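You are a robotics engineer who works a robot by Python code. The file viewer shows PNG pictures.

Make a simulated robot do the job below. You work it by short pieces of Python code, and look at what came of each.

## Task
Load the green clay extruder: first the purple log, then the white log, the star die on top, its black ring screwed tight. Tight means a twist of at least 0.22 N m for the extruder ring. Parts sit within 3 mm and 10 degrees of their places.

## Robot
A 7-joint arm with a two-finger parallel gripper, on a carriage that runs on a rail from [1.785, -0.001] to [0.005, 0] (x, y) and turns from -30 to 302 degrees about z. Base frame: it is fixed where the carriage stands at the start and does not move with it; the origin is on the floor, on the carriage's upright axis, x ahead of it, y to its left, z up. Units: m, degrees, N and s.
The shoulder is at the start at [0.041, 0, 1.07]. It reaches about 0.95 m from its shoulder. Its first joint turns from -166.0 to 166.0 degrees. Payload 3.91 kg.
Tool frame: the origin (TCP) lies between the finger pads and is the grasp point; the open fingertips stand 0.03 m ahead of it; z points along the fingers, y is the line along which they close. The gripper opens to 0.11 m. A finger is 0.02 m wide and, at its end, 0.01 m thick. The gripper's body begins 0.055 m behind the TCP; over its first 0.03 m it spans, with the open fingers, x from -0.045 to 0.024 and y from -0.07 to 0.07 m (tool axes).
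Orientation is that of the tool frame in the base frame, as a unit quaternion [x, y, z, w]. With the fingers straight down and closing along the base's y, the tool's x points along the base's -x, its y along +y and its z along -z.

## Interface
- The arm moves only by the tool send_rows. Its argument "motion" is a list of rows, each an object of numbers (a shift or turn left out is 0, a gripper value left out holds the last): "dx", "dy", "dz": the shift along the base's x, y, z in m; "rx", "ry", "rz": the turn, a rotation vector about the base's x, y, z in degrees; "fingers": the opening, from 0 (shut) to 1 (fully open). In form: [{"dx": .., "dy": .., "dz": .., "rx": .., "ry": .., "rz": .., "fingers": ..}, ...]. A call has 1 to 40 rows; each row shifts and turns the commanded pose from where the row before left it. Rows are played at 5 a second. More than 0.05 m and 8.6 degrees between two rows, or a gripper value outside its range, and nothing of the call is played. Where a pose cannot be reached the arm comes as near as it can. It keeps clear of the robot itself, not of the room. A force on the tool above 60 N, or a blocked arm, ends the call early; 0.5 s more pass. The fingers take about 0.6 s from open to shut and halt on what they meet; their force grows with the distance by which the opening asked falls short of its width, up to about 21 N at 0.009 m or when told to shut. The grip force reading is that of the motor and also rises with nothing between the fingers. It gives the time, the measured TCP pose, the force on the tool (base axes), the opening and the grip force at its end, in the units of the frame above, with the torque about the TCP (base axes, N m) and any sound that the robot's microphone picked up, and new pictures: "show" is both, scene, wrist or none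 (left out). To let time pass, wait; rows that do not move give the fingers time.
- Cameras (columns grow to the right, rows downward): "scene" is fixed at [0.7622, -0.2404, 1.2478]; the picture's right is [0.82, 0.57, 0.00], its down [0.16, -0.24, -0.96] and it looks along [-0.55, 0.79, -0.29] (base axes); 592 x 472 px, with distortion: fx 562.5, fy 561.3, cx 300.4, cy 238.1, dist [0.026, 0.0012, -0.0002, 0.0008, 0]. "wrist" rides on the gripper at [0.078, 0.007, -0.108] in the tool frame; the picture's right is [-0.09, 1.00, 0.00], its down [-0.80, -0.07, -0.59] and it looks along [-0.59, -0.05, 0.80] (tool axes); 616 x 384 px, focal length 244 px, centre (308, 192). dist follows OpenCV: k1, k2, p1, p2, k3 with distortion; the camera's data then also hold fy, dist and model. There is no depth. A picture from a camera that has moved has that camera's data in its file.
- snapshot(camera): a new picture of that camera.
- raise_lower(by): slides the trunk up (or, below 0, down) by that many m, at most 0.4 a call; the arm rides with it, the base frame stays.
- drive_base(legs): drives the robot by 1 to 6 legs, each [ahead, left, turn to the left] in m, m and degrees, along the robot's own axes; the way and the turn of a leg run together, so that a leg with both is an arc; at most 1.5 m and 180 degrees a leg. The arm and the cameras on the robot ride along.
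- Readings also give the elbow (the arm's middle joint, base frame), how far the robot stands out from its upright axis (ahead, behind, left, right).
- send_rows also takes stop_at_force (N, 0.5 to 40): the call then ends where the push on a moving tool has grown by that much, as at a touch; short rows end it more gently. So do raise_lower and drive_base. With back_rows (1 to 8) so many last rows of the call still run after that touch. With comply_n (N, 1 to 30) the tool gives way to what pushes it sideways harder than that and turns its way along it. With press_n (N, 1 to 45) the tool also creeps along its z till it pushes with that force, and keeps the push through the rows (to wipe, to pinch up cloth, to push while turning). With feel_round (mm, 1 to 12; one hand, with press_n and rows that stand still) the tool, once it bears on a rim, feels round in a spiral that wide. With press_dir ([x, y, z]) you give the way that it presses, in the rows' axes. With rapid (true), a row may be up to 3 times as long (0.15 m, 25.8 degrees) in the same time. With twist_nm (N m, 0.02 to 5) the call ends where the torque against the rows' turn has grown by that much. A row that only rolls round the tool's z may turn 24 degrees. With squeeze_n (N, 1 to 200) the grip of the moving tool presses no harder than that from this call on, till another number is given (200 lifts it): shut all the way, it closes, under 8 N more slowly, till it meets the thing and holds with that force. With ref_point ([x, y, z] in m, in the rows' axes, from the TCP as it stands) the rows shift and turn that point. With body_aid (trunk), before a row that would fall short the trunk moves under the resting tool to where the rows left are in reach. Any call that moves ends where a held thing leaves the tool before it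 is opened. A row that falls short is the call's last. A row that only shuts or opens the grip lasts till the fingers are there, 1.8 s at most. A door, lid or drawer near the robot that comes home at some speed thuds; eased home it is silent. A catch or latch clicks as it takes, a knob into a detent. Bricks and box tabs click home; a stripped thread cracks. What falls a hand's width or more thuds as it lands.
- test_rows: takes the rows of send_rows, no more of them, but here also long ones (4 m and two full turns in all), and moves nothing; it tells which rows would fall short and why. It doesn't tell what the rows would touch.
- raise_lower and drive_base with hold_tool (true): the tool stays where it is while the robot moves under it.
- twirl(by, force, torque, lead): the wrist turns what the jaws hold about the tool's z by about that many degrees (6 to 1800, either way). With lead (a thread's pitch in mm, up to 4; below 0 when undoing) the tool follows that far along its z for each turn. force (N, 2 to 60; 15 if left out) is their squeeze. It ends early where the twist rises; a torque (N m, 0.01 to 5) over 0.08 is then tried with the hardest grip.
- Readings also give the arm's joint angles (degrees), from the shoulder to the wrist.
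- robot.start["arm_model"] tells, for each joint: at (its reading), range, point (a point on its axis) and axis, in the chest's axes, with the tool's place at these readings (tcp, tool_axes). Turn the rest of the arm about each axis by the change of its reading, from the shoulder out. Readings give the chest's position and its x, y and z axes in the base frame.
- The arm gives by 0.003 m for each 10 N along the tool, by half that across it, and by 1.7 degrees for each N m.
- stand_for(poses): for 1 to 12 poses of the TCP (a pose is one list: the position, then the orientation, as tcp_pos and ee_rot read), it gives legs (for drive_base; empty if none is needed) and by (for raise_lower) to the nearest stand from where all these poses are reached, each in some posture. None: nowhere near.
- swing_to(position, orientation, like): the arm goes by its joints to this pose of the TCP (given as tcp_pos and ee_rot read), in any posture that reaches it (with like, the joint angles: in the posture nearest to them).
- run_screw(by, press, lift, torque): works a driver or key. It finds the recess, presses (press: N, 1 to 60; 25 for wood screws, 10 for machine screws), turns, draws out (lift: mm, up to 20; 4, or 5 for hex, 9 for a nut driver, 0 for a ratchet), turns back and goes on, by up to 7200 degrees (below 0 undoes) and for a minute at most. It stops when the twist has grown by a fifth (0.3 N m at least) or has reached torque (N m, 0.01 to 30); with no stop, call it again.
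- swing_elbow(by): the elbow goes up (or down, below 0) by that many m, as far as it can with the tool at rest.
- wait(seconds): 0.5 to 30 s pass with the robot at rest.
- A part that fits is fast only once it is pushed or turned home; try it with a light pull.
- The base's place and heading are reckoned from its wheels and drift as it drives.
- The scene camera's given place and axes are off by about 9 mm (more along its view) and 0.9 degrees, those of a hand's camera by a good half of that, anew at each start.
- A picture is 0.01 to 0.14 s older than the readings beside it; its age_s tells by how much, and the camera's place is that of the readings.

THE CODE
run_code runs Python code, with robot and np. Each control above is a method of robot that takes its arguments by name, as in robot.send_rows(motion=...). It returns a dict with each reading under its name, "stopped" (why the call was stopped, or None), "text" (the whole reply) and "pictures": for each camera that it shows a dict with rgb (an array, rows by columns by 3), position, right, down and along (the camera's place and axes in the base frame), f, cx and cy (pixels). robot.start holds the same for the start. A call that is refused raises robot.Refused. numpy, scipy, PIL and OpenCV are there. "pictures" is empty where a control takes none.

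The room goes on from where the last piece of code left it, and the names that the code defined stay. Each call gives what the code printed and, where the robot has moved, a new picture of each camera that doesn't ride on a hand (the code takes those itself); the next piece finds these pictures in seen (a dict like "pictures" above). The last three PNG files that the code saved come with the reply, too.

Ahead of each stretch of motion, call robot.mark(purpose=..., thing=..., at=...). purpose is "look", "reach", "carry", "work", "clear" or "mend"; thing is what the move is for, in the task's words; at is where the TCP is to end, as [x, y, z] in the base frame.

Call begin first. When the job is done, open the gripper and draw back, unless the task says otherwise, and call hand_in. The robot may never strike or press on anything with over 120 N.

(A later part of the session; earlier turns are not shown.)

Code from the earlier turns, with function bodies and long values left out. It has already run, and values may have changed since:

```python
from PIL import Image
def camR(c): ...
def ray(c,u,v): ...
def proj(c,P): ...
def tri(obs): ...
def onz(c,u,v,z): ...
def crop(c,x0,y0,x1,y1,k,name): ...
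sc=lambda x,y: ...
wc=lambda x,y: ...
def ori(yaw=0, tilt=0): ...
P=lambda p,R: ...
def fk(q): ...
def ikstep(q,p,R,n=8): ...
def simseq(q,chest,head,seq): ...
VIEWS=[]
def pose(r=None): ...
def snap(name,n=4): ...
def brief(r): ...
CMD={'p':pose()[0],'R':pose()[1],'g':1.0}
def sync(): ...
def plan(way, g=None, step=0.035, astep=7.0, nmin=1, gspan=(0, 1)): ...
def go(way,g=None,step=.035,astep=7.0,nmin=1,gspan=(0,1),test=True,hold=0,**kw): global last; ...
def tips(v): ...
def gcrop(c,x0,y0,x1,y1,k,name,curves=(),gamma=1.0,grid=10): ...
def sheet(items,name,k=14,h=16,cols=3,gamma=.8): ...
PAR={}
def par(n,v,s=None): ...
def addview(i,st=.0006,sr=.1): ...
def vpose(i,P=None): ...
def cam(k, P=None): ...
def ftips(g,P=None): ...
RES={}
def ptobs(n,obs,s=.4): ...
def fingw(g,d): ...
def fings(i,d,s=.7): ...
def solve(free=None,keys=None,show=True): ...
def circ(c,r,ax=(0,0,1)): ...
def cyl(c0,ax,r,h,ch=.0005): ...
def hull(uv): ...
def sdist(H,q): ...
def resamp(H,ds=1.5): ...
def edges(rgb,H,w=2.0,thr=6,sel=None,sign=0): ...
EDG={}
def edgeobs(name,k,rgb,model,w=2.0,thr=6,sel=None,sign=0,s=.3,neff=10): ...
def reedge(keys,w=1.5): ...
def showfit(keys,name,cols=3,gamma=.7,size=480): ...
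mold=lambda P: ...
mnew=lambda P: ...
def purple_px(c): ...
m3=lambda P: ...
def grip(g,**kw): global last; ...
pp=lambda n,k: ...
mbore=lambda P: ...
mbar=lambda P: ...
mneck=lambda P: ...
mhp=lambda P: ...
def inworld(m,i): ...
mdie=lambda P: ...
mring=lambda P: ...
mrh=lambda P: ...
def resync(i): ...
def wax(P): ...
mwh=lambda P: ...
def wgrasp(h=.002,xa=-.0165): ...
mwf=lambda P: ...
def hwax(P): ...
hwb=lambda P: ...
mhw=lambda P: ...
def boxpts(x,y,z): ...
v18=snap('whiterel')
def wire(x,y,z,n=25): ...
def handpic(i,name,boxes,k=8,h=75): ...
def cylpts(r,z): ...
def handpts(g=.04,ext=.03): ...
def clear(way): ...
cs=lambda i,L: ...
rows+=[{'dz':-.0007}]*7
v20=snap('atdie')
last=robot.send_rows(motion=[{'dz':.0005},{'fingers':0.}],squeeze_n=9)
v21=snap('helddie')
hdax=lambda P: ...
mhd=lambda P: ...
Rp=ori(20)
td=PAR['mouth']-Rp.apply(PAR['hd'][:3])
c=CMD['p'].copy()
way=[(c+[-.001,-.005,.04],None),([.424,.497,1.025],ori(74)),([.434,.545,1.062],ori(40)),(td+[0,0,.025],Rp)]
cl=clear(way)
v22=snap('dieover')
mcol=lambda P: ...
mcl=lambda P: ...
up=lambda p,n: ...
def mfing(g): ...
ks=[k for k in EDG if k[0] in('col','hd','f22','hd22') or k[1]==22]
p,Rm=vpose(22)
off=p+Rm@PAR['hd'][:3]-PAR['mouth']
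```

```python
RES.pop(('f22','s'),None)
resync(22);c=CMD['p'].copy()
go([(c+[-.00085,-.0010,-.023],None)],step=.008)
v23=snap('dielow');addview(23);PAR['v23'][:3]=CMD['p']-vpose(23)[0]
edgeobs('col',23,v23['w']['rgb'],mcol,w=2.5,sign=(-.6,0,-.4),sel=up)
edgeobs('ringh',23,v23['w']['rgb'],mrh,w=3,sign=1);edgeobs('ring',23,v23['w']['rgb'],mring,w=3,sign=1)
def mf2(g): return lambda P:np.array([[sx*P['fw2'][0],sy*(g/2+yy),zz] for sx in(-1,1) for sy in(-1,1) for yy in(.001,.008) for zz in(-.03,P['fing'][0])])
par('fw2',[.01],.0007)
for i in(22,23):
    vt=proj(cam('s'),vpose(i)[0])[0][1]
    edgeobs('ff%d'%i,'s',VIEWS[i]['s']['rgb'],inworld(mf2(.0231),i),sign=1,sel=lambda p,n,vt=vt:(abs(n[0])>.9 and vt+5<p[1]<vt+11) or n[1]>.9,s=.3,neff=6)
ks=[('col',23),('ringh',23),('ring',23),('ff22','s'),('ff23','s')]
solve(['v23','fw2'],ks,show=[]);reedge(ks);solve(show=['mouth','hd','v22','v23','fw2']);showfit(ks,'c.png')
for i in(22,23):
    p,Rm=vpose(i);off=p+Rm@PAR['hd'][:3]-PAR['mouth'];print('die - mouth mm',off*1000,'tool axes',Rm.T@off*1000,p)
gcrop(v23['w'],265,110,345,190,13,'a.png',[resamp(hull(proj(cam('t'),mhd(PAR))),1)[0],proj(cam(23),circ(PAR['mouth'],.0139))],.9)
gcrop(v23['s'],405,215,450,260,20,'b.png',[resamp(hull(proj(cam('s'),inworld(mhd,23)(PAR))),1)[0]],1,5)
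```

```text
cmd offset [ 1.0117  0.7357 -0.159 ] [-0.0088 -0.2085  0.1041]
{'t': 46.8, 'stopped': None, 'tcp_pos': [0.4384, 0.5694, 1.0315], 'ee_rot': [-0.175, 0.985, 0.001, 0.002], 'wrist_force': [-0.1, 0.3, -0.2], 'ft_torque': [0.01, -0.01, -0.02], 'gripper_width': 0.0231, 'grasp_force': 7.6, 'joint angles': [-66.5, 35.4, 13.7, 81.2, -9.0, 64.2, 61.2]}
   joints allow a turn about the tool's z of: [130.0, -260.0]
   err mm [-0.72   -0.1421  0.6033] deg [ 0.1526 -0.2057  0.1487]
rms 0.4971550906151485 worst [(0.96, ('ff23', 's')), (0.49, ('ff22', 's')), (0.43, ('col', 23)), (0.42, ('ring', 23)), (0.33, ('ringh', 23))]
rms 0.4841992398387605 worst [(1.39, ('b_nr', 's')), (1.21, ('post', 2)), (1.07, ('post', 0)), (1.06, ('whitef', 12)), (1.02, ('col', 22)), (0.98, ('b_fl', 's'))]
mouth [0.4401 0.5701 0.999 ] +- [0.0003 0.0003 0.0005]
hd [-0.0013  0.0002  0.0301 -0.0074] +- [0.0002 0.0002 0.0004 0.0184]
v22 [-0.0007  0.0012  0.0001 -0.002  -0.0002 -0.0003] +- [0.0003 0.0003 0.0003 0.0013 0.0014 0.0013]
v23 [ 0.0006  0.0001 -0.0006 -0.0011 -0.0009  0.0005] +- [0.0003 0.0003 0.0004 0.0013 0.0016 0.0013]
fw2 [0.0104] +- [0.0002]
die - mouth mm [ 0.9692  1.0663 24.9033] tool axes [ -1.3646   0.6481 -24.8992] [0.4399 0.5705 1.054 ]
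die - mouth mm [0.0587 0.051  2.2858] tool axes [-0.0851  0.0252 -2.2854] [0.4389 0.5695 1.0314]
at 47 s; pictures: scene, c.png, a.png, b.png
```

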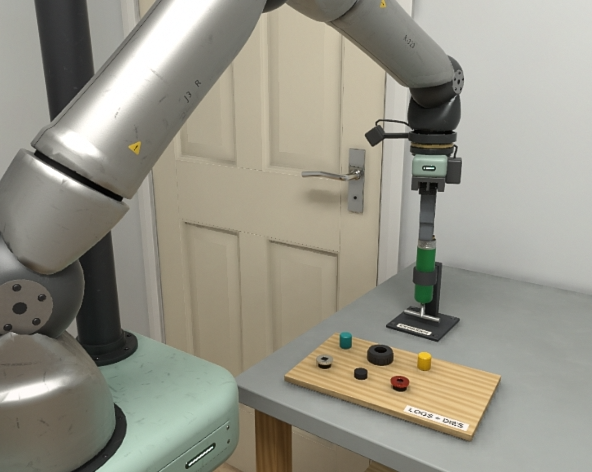

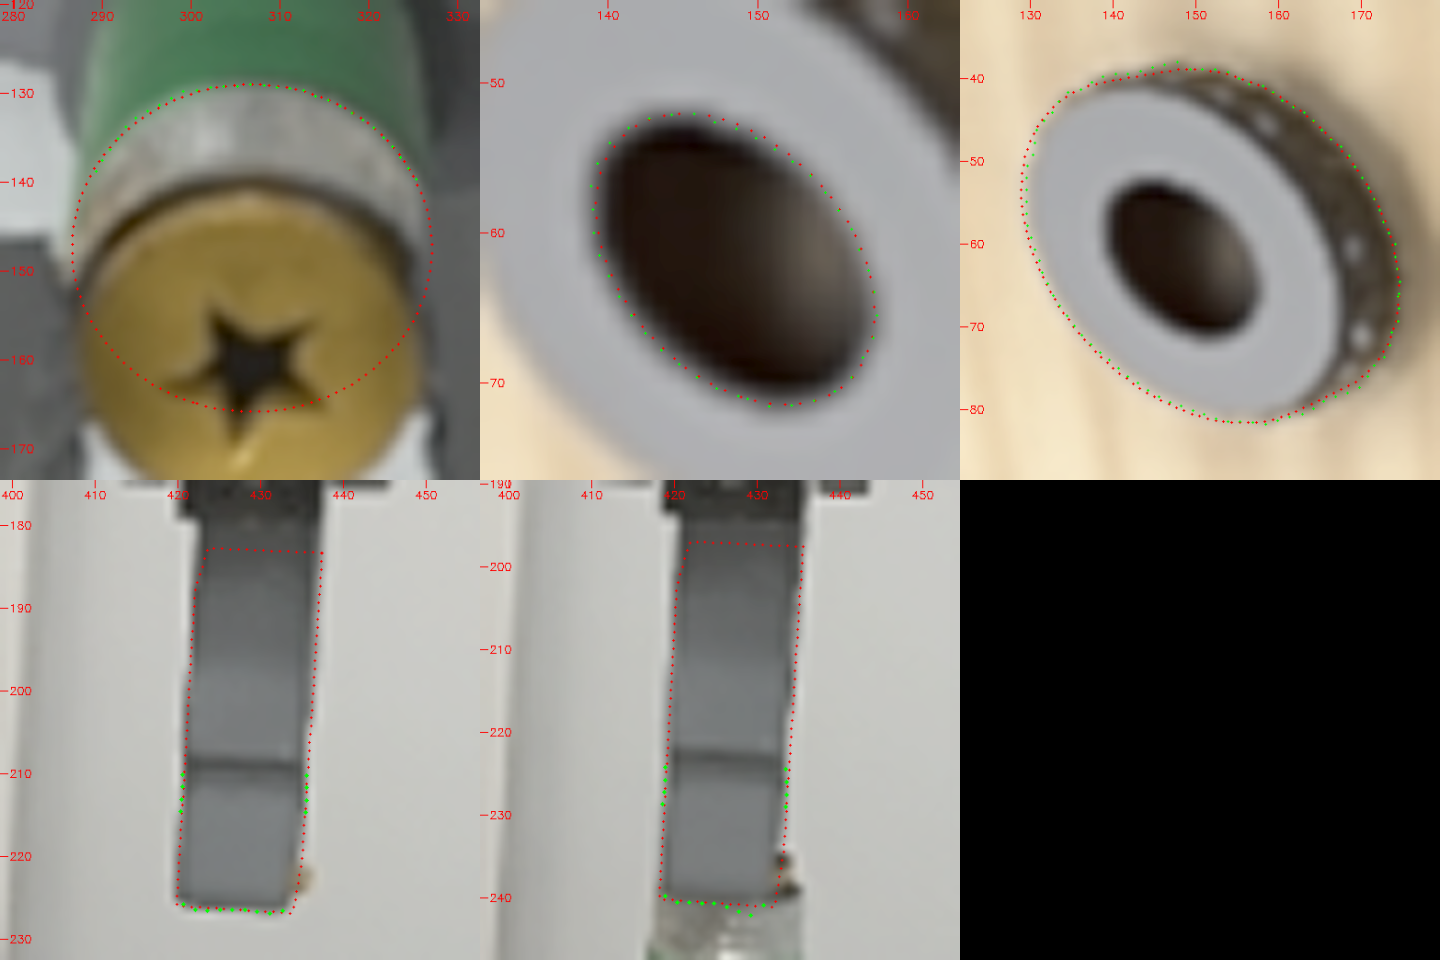

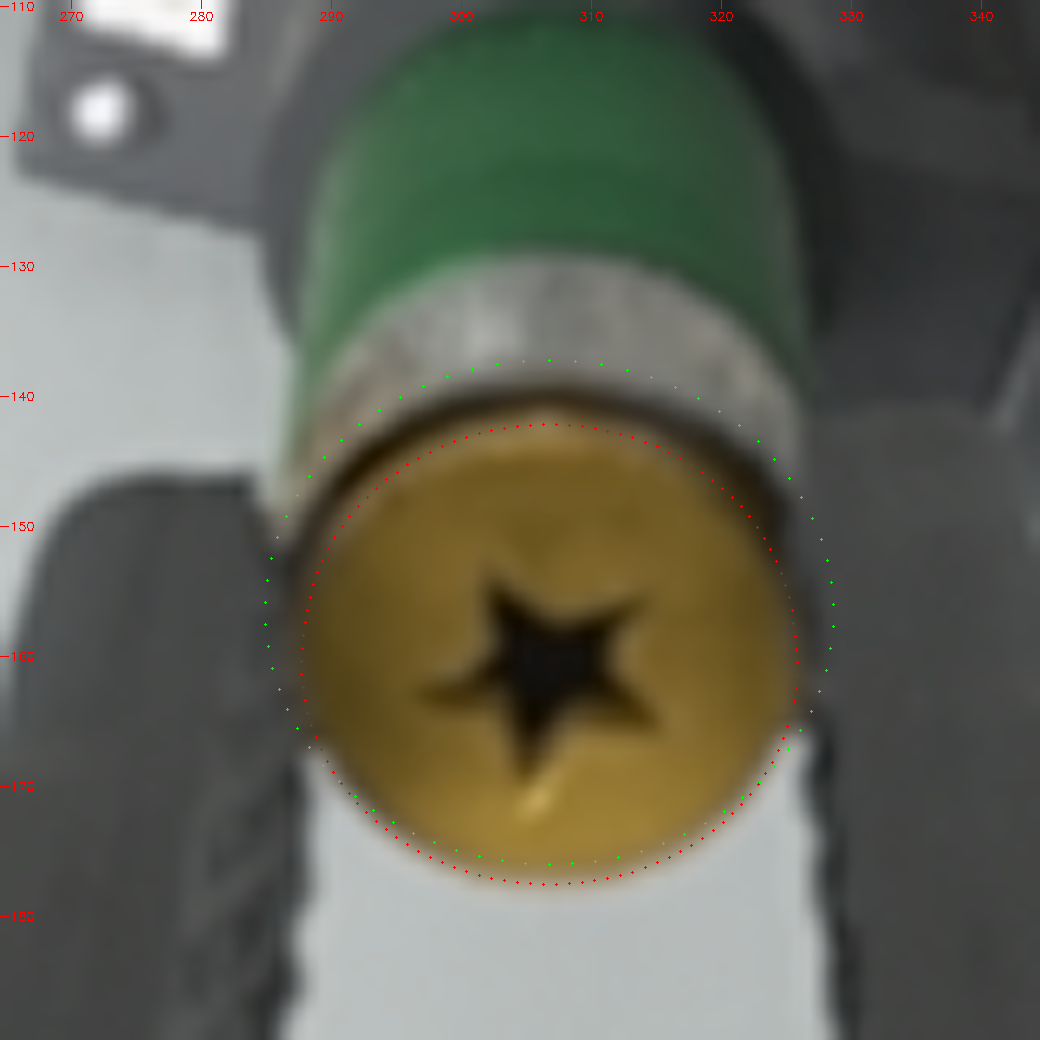

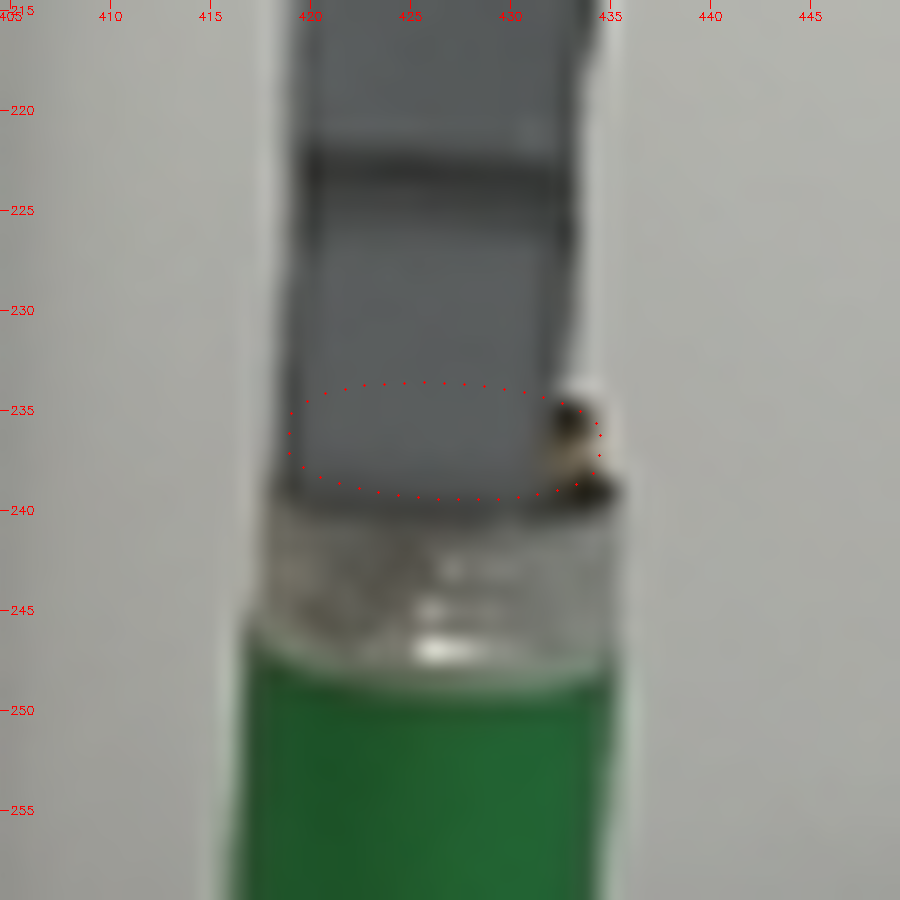

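```python
last=robot.send_rows(motion=[{'dz':-.0012}]+[{'dz':-.0006}]*8,stop_at_force=2);brief(last);CMD['p']=pose()[0]
v24=snap('dietouch');addview(24)
edgeobs('col',24,v24['w']['rgb'],mcol,w=2.5,sign=(-.6,0,-.4),sel=up)
edgeobs('ringh',24,v24['w']['rgb'],mrh,w=3,sign=1);edgeobs('ring',24,v24['w']['rgb'],mring,w=3,sign=1)
ks=[('col',24),('ringh',24),('ring',24)];solve(['v24'],ks,show=[]);reedge(ks);solve(['v24'],ks)
p,Rm=vpose(24);off=p+Rm@PAR['hd'][:3]-PAR['mouth'];print('die - mouth mm',off*1000,'tool axes',Rm.T@off*1000,p)
gcrop(v24['w'],265,110,345,190,13,'a.png',[resamp(hull(proj(cam('t'),mhd(PAR))),1)[0],proj(cam(24),circ(PAR['mouth'],.0139))],.9)
gcrop(v24['s'],405,215,450,260,20,'b.png',[],1,5)
```

```text
{'t': 48.3, 'stopped': "stopped in row 5: the force on the tool changed by as much as was asked; the commanded pose now lies on the row's line, as far along as the tool got", 'tcp_pos': [0.4375, 0.5674, 1.0303], 'ee_rot': [-0.175, 0.985, 0.001, 0.002], 'wrist_force': [0.1, 0.0, 0.8], 'ft_torque': [0.0, 0.01, -0.02], 'gripper_width': 0.0231, 'grasp_force': 8.3, 'joint angles': [-66.5, 35.4, 13.7, 81.6, -9.0, 63.9, 61.3]}
   joints allow a turn about the tool's z of: [130.0, -260.0]
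   stopped in row 5: the force on the tool changed by as much as was asked; the commanded pose now lies on the row's line, as far along as the tool got
rms 0.6030564165360853 worst [(1.08, ('col', 24)), (0.42, ('ring', 24)), (0.38, ('ringh', 24))]
rms 0.4248699502636762 worst [(0.43, ('ring', 24)), (0.4, ('ringh', 24)), (0.3, ('col', 24))]
v24 [-0.0001  0.0011 -0.0004  0.0003 -0.001   0.0013] +- [0.0002 0.0001 0.0004 0.0013 0.0016 0.0013]
die - mouth mm [-1.0918 -0.9325  0.097 ] tool axes [ 1.3465 -0.4967 -0.1061] [0.4377 0.5684 1.0292]
at 48 s; pictures: scene, a.png, b.png
```

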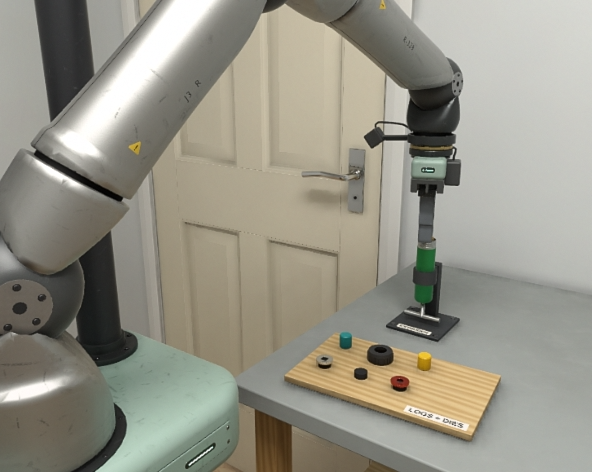

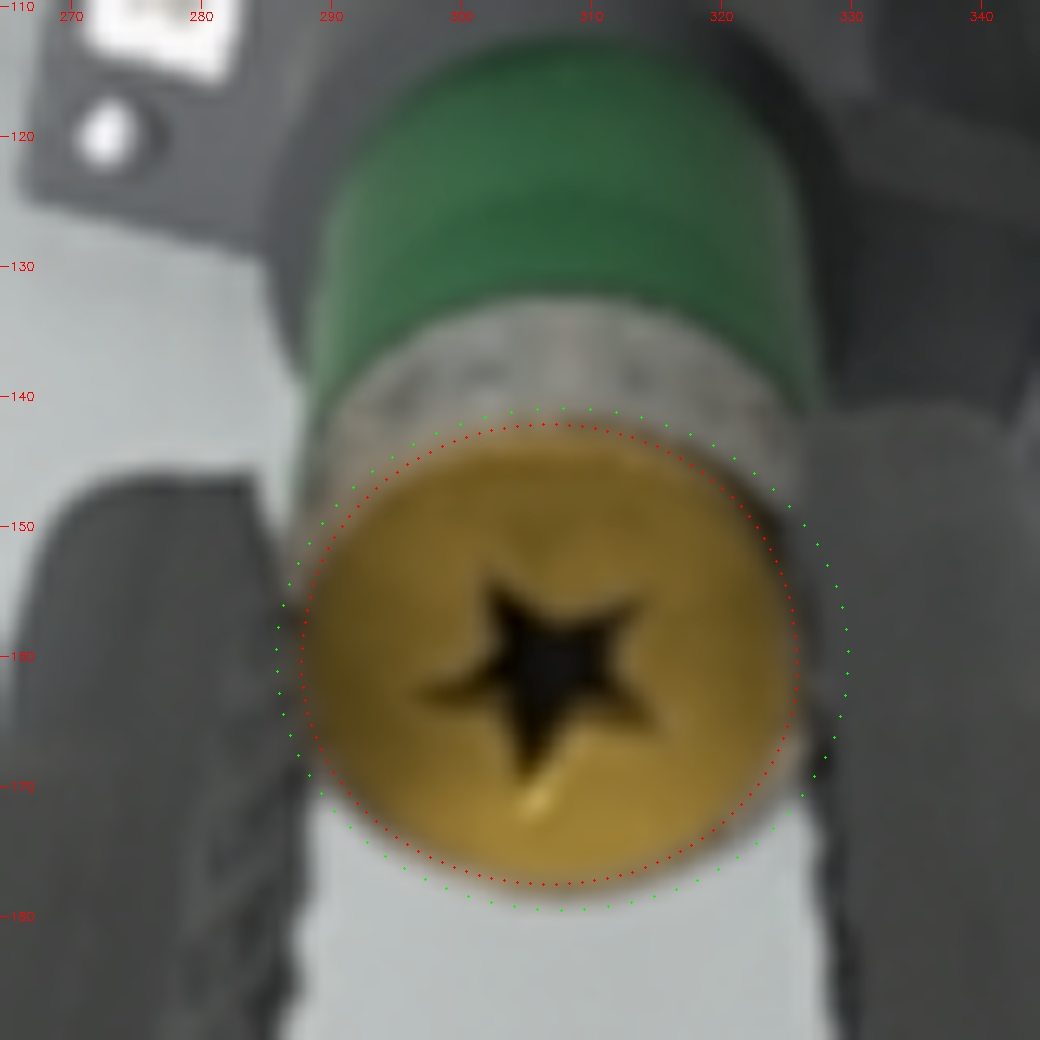

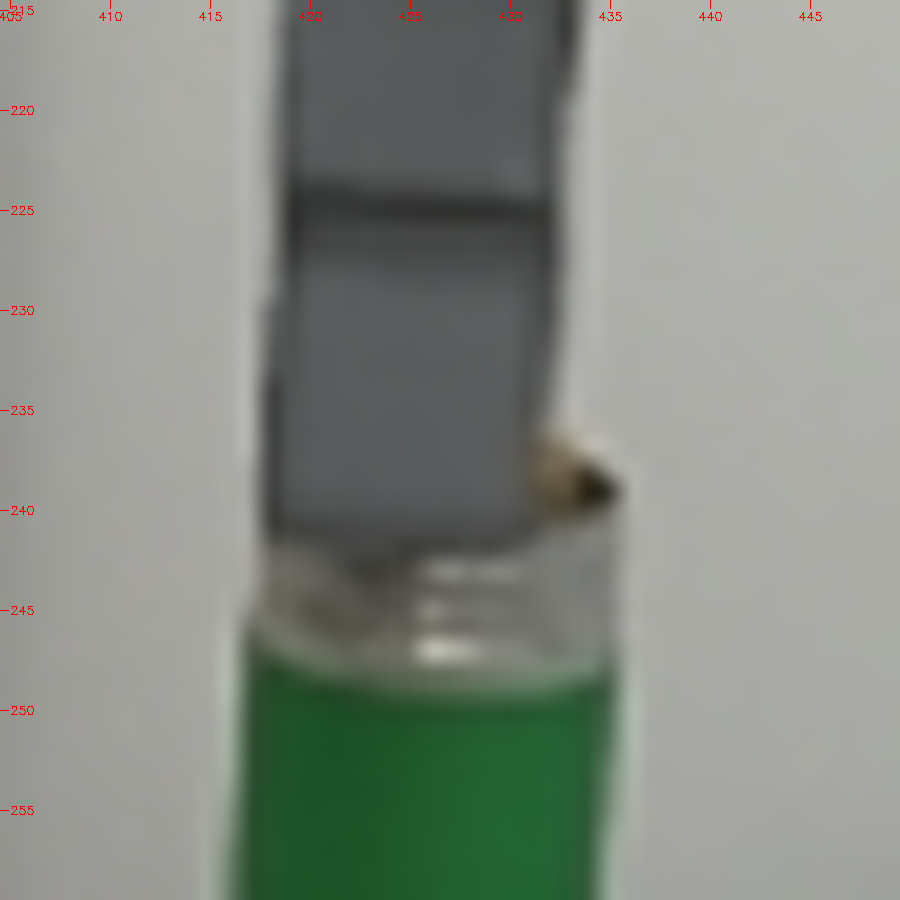

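```python
def measure(name,held,guess=None):
    v=snap(name);i=len(VIEWS)-1;addview(i)
    if guess is not None: PAR['v%d'%i][:3]=(guess-vpose(i)[0])/2
    edgeobs('col',i,v['w']['rgb'],mcol,w=2.5,sign=(-.6,0,-.4),sel=up)
    edgeobs('ringh',i,v['w']['rgb'],mrh,w=3,sign=1);edgeobs('ring',i,v['w']['rgb'],mring,w=3,sign=1)
    ks=[('col',i),('ringh',i),('ring',i)];solve(['v%d'%i],ks,show=[]);reedge(ks);solve(['v%d'%i],ks)
    p,Rm=vpose(i);off=p+Rm@held-PAR['mouth'];print('held - mouth mm',off*1000,'tool axes',Rm.T@off*1000,p)
    return v,i,off
last=robot.send_rows(motion=[{'dx':.0011,'dy':.0009},{'dz':0.}]);brief(last)
v25,i,off=measure('diecentre',PAR['hd'][:3],vpose(24)[0]+[.0011,.0009,0])
gcrop(v25['w'],265,110,345,190,13,'a.png',[resamp(hull(proj(cam('t'),mhd(PAR))),1)[0],proj(cam(i),circ(PAR['mouth'],.0139))],.9)
gcrop(v25['s'],405,215,450,260,20,'b.png',[],1,5)
```

```text
{'t': 48.8, 'stopped': None, 'tcp_pos': [0.4387, 0.5698, 1.0308], 'ee_rot': [-0.175, 0.985, 0.001, 0.001], 'wrist_force': [-0.3, -0.1, 0.3], 'ft_torque': [0.01, -0.01, -0.01], 'gripper_width': 0.0231, 'grasp_force': 8.2, 'joint angles': [-66.5, 35.7, 13.7, 81.0, -9.0, 64.1, 61.2]}
   joints allow a turn about the tool's z of: [130.0, -260.0]
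rms 0.4852572697002525 worst [(0.56, ('ring', 25)), (0.37, ('ringh', 25)), (0.29, ('col', 25))]
rms 0.42994974119060564 worst [(0.46, ('ring', 25)), (0.39, ('ringh', 25)), (0.28, ('col', 25))]
v25 [-0.0006  0.0006 -0.0003 -0.0004 -0.0009  0.0012] +- [0.0002 0.0001 0.0004 0.0013 0.0016 0.0013]
held - mouth mm [-0.2748  1.1026  0.0046] tool axes [-0.1243  1.1295 -0.0035] [0.4386 0.5705 1.0291]
at 49 s; pictures: scene, a.png, b.png
```

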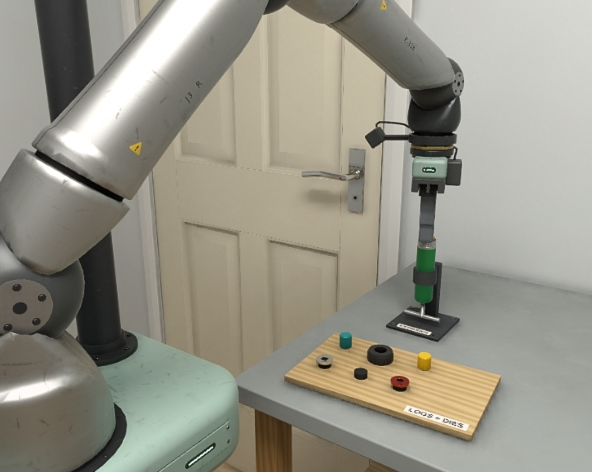

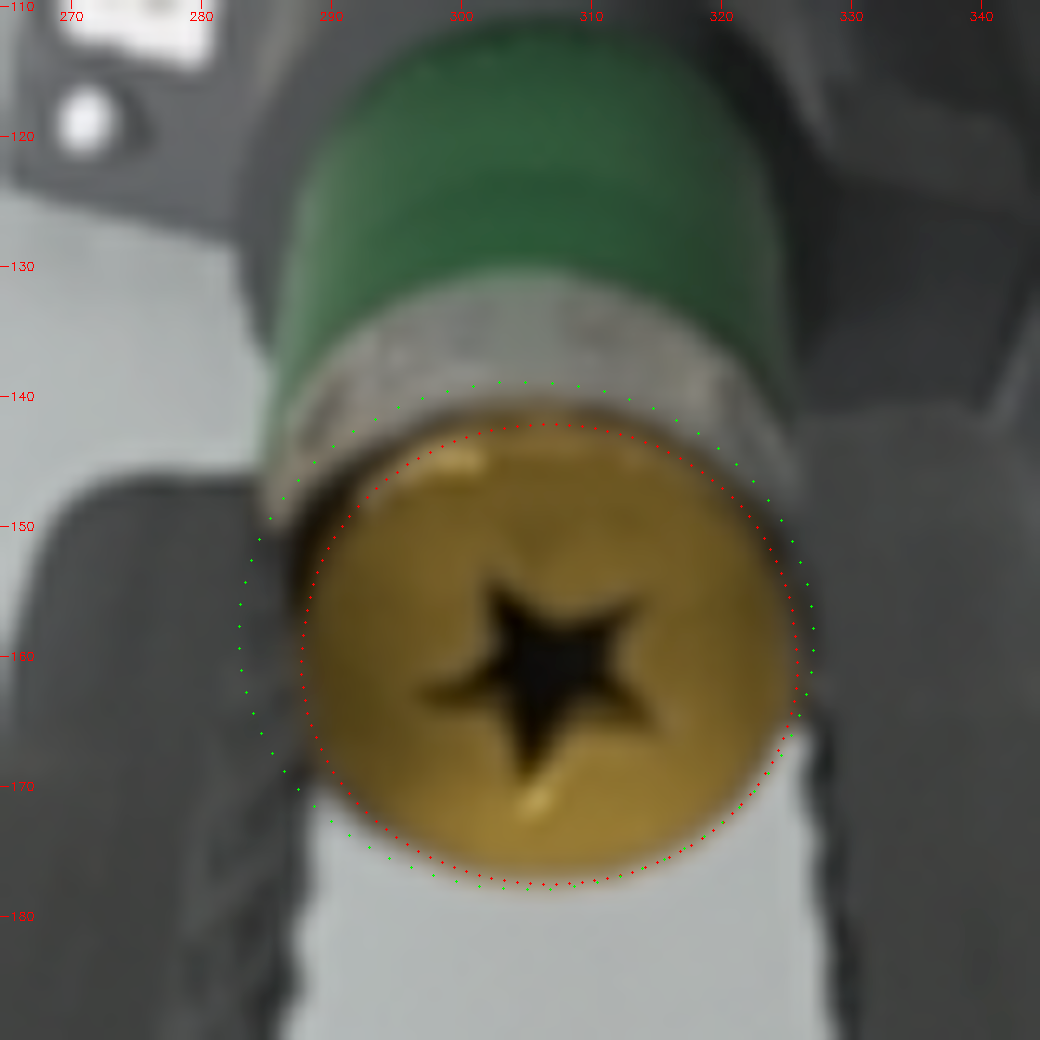

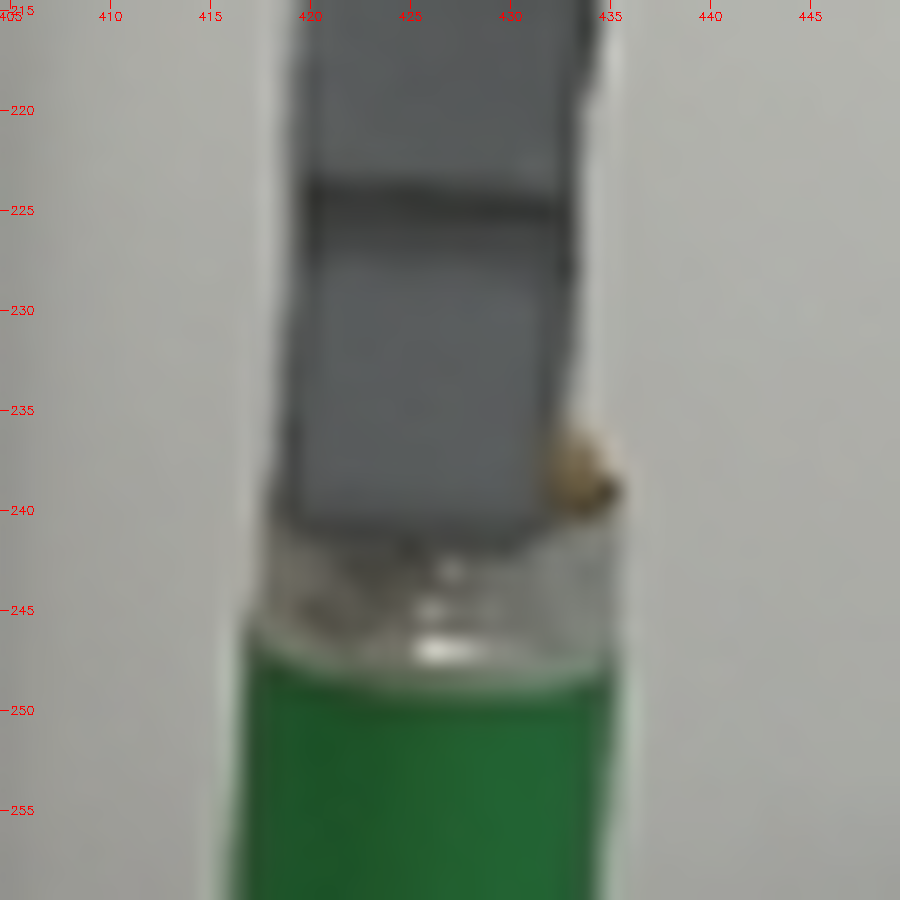

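```python
last=robot.send_rows(motion=[{'dx':-.00025,'dy':-.00095},{'dz':0.}]);brief(last)
v26,i,off=measure('diecentre2',PAR['hd'][:3],vpose(25)[0]+[0,-.001,0])
gcrop(v26['w'],265,110,345,190,13,'a.png',[resamp(hull(proj(cam('t'),mhd(PAR))),1)[0],proj(cam(i),circ(PAR['mouth'],.0139))],.9)
gcrop(v26['s'],405,215,450,260,20,'b.png',[],1,5)
```

```text
{'t': 49.3, 'stopped': None, 'tcp_pos': [0.4384, 0.5686, 1.0306], 'ee_rot': [-0.175, 0.985, 0.001, 0.002], 'wrist_force': [-0.7, -0.2, 0.2], 'ft_torque': [-0.04, 0.01, 0.05], 'gripper_width': 0.0231, 'grasp_force': 8.1, 'joint angles': [-66.5, 35.5, 13.7, 81.4, -9.0, 63.9, 61.2]}
   joints allow a turn about the tool's z of: [130.0, -260.0]
rms 0.4142468473096876 worst [(0.44, ('ring', 26)), (0.38, ('ringh', 26)), (0.27, ('col', 26))]
rms 0.42305048147250984 worst [(0.44, ('ring', 26)), (0.4, ('ringh', 26)), (0.3, ('col', 26))]
v26 [-0.0004  0.0009 -0.     -0.0007 -0.0005  0.0005] +- [0.0002 0.0001 0.0004 0.0013 0.0015 0.0012]
held - mouth mm [0.0094 0.3229 0.0725] tool axes [-0.121   0.2997 -0.0718] [0.4389 0.5697 1.0292]
at 49 s; pictures: scene, a.png, b.png
```

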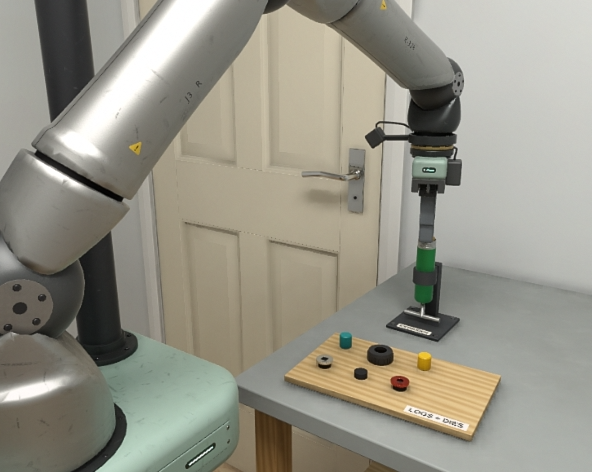

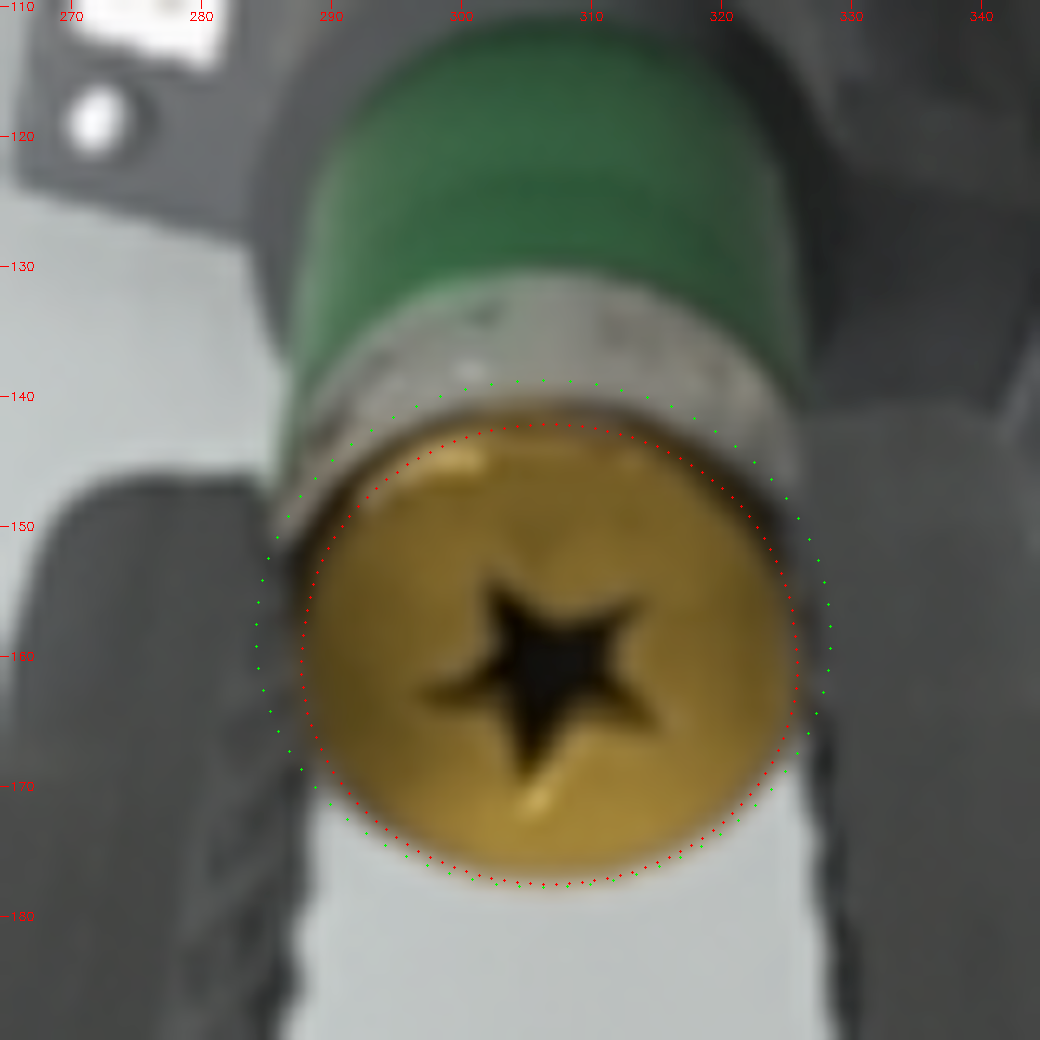

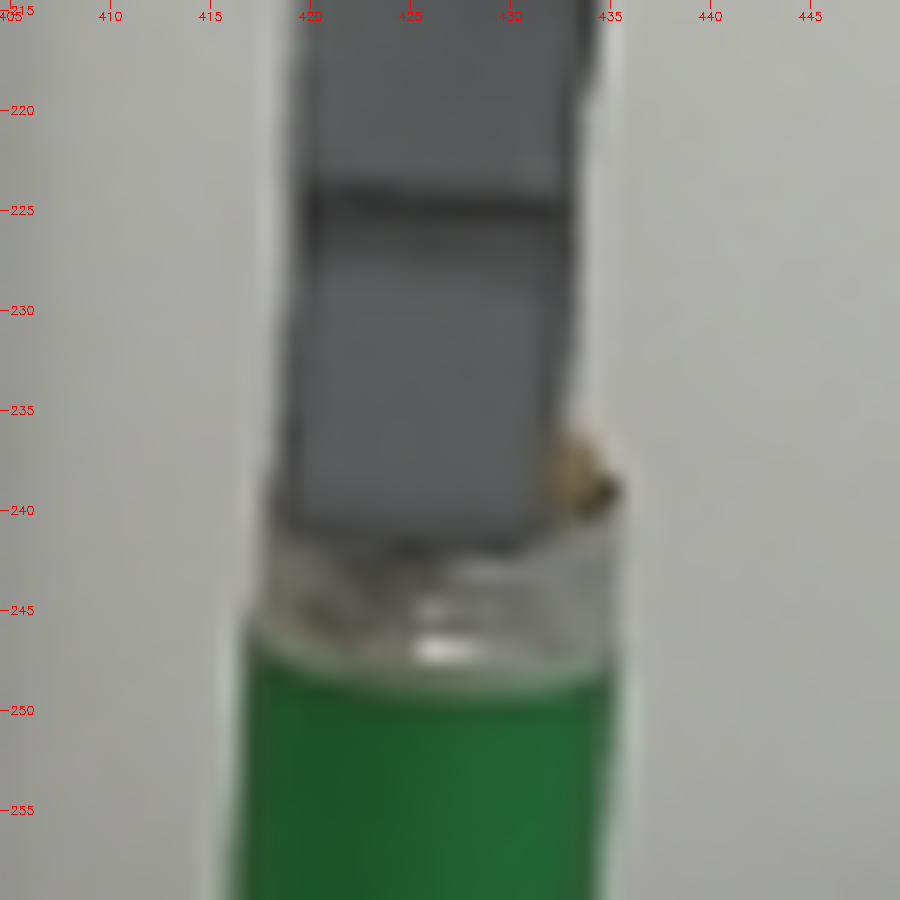

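```python
CMD['p']=vpose(26)[0].copy()
robot.mark(purpose='clear',thing='star die',at=[float(x) for x in CMD['p']])
grip(.036/.11)
v27,i,off=measure('dierel',PAR['hd'][:3],vpose(26)[0])
seat=lambda P:cyl(P['mouth']-[0,0,P['bore'][1]],(0,0,1),*P['dies'],.0002)
a=[gcrop(v27['w'],275,122,338,188,11,None,x,.9) for x in([],[resamp(hull(proj(cam(i),seat(PAR))),1)[0],proj(cam(i),circ(PAR['mouth'],.0139))])]
Image.fromarray(np.hstack(a)).save('a.png')
gcrop(v27['s'],405,215,450,260,20,'b.png',[],1,5)
```

```text
{'t': 49.9, 'stopped': None, 'tcp_pos': [0.4385, 0.5688, 1.0305], 'ee_rot': [-0.175, 0.985, 0.001, 0.002], 'wrist_force': [0.1, -0.1, 0.7], 'ft_torque': [-0.02, 0.02, 0.0], 'gripper_width': 0.0363, 'grasp_force': 0.1, 'joint angles': [-66.5, 35.5, 13.7, 81.4, -9.0, 63.9, 61.2]}
   mean force: [-0.13, -0.04, -0.03]
   joints allow a turn about the tool's z of: [130.0, -260.0]
rms 0.3896466645910016 worst [(0.43, ('ring', 27)), (0.35, ('ringh', 27)), (0.3, ('col', 27))]
rms 0.39315633623412377 worst [(0.42, ('ring', 27)), (0.35, ('ringh', 27)), (0.34, ('col', 27))]
v27 [-0.0004  0.     -0.0002 -0.0005 -0.0005  0.0006] +- [0.0002 0.0001 0.0004 0.0013 0.0015 0.0012]
held - mouth mm [ 0.0323 -0.3958 -0.2231] tool axes [ 0.1079 -0.3825  0.2225] [0.4389 0.569  1.0289]
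at 50 s; pictures: scene, a.png, b.png
```

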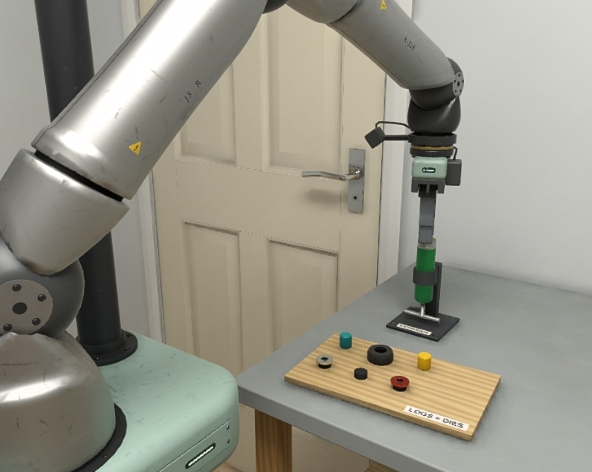

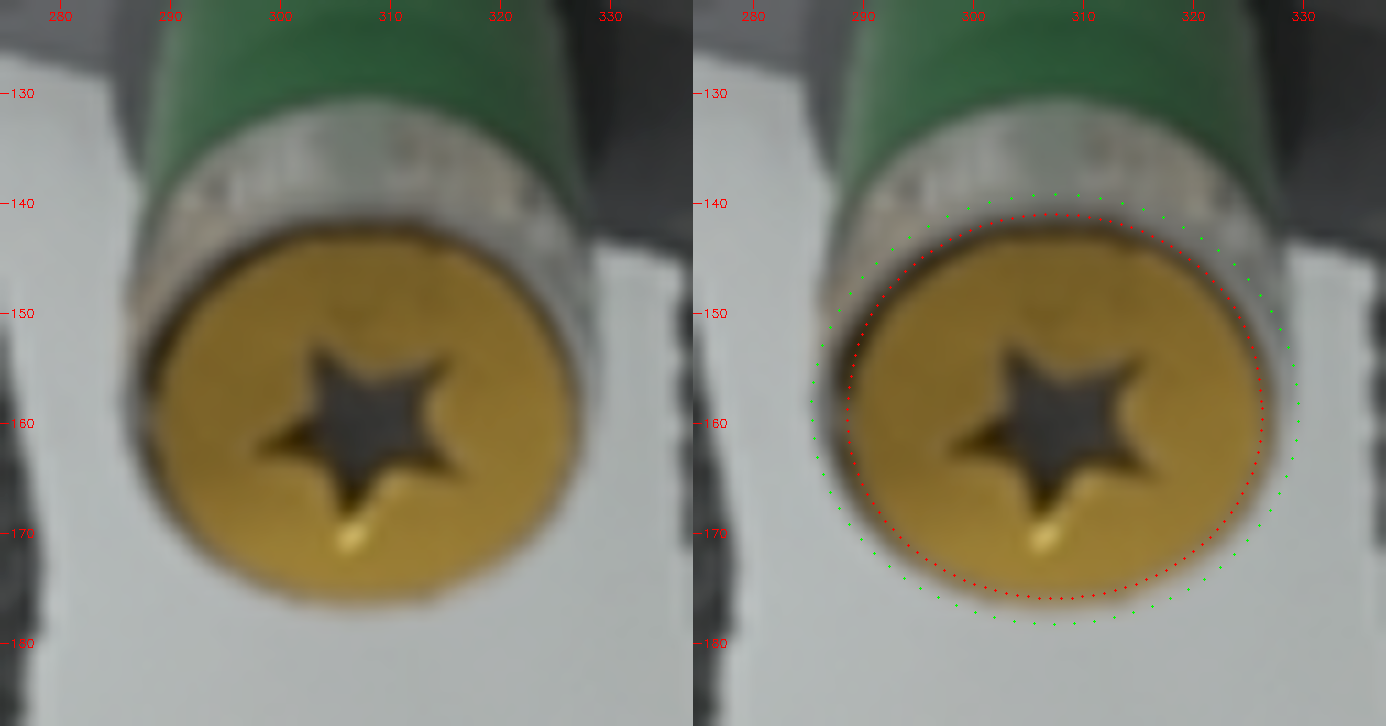

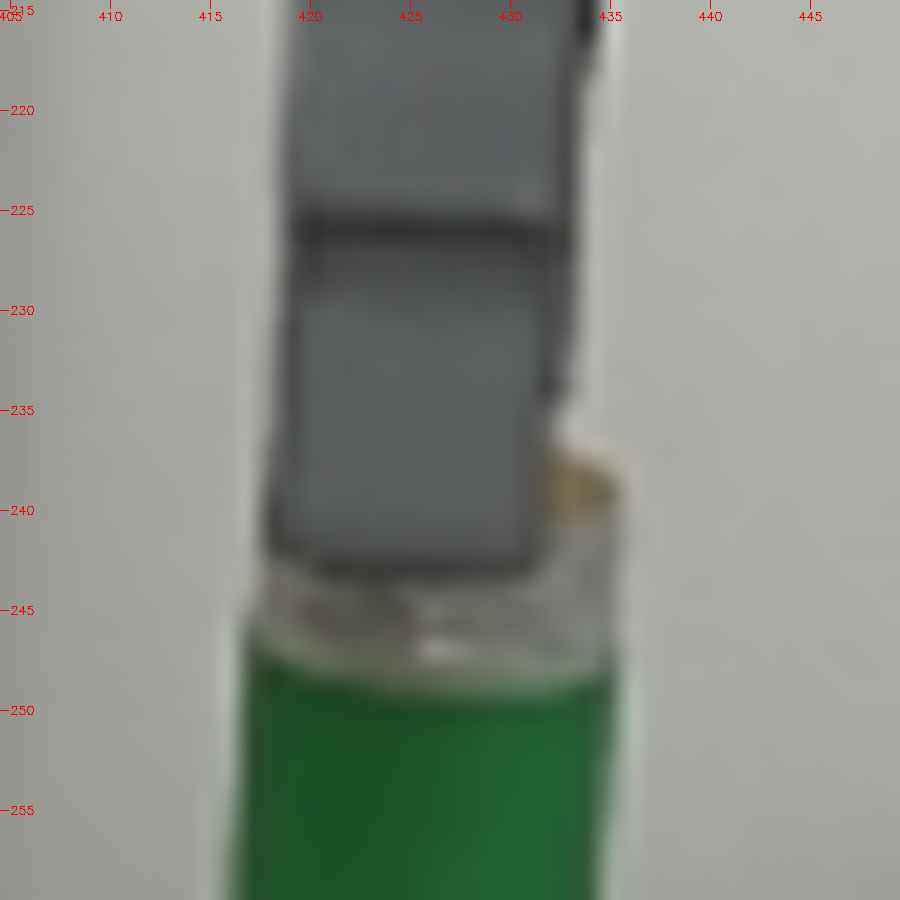

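```python
gr=np.array([*PAR['ring'],PAR['b_nl'][2]+PAR['fing'][0]+.002]);Rr=ori(110);print(gr)
c=CMD['p'].copy()
way=[(c+[0,-.002,.02],ori(23)),([.443,.49,1.035],ori(65)),(gr+[0,0,.028],Rr)]
HP=handpts(.05);print(clear(way))
robot.mark(purpose='reach',thing='black ring',at=[float(x) for x in gr])
go(way,g=.052/.11,step=.03)
v28=snap('overring');addview(28)
edgeobs('ringh',28,v28['w']['rgb'],mrh,w=3,sign=1);edgeobs('ring',28,v28['w']['rgb'],mring,w=3,sign=1)
ks=[('ringh',28),('ring',28)];solve(['v28'],ks,show=[]);reedge(ks);solve(['v28'],ks);showfit(ks,'a.png',2,size=600);print(vpose(28)[0]-gr)
crop(v28['w'],0,0,616,384,2,'b.png')
gcrop(v28['s'],410,226,445,256,28,'c.png',[resamp(hull(proj(cam('s'),seat(PAR))),1)[0]],1,5)
```

```text
[0.4456 0.4139 0.8917]
[10. 19. 20. 20. 20. 19. 18. 17. 16. 18. 23. 31. 40. 49. 58. 67. 76. 80. 78. 77. 76. 77. 79. 82. 86. 89. 90.]
{'t': 53.6, 'stopped': None, 'tcp_pos': [0.4461, 0.4138, 0.9187], 'ee_rot': [0.819, -0.574, -0.001, 0.002], 'wrist_force': [-0.2, -0.6, 0.5], 'ft_torque': [0.01, 0.02, 0.0], 'gripper_width': 0.0513, 'grasp_force': 0.0, 'joint angles': [-44.5, 29.5, 29.8, 117.8, -22.8, 38.5, -20.8]}
   joints allow a turn about the tool's z of: [240.0, -190.0]
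   err mm [ 0.546  -0.1121 -0.9953] deg [-0.122   0.2253 -0.0497]
rms 0.9466293429758244 worst [(1.87, ('ringh', 28)), (0.78, ('ring', 28))]
rms 0.9427129417847272 worst [(1.87, ('ringh', 28)), (0.78, ('ring', 28))]
v28 [-0.0002  0.0005 -0.0004  0.001   0.0003  0.    ] +- [0.0001 0.0002 0.0004 0.0019 0.0017 0.0017]
[0.0005 0.0011 0.026 ]
at 54 s; pictures: scene, a.png, b.png, c.png
```

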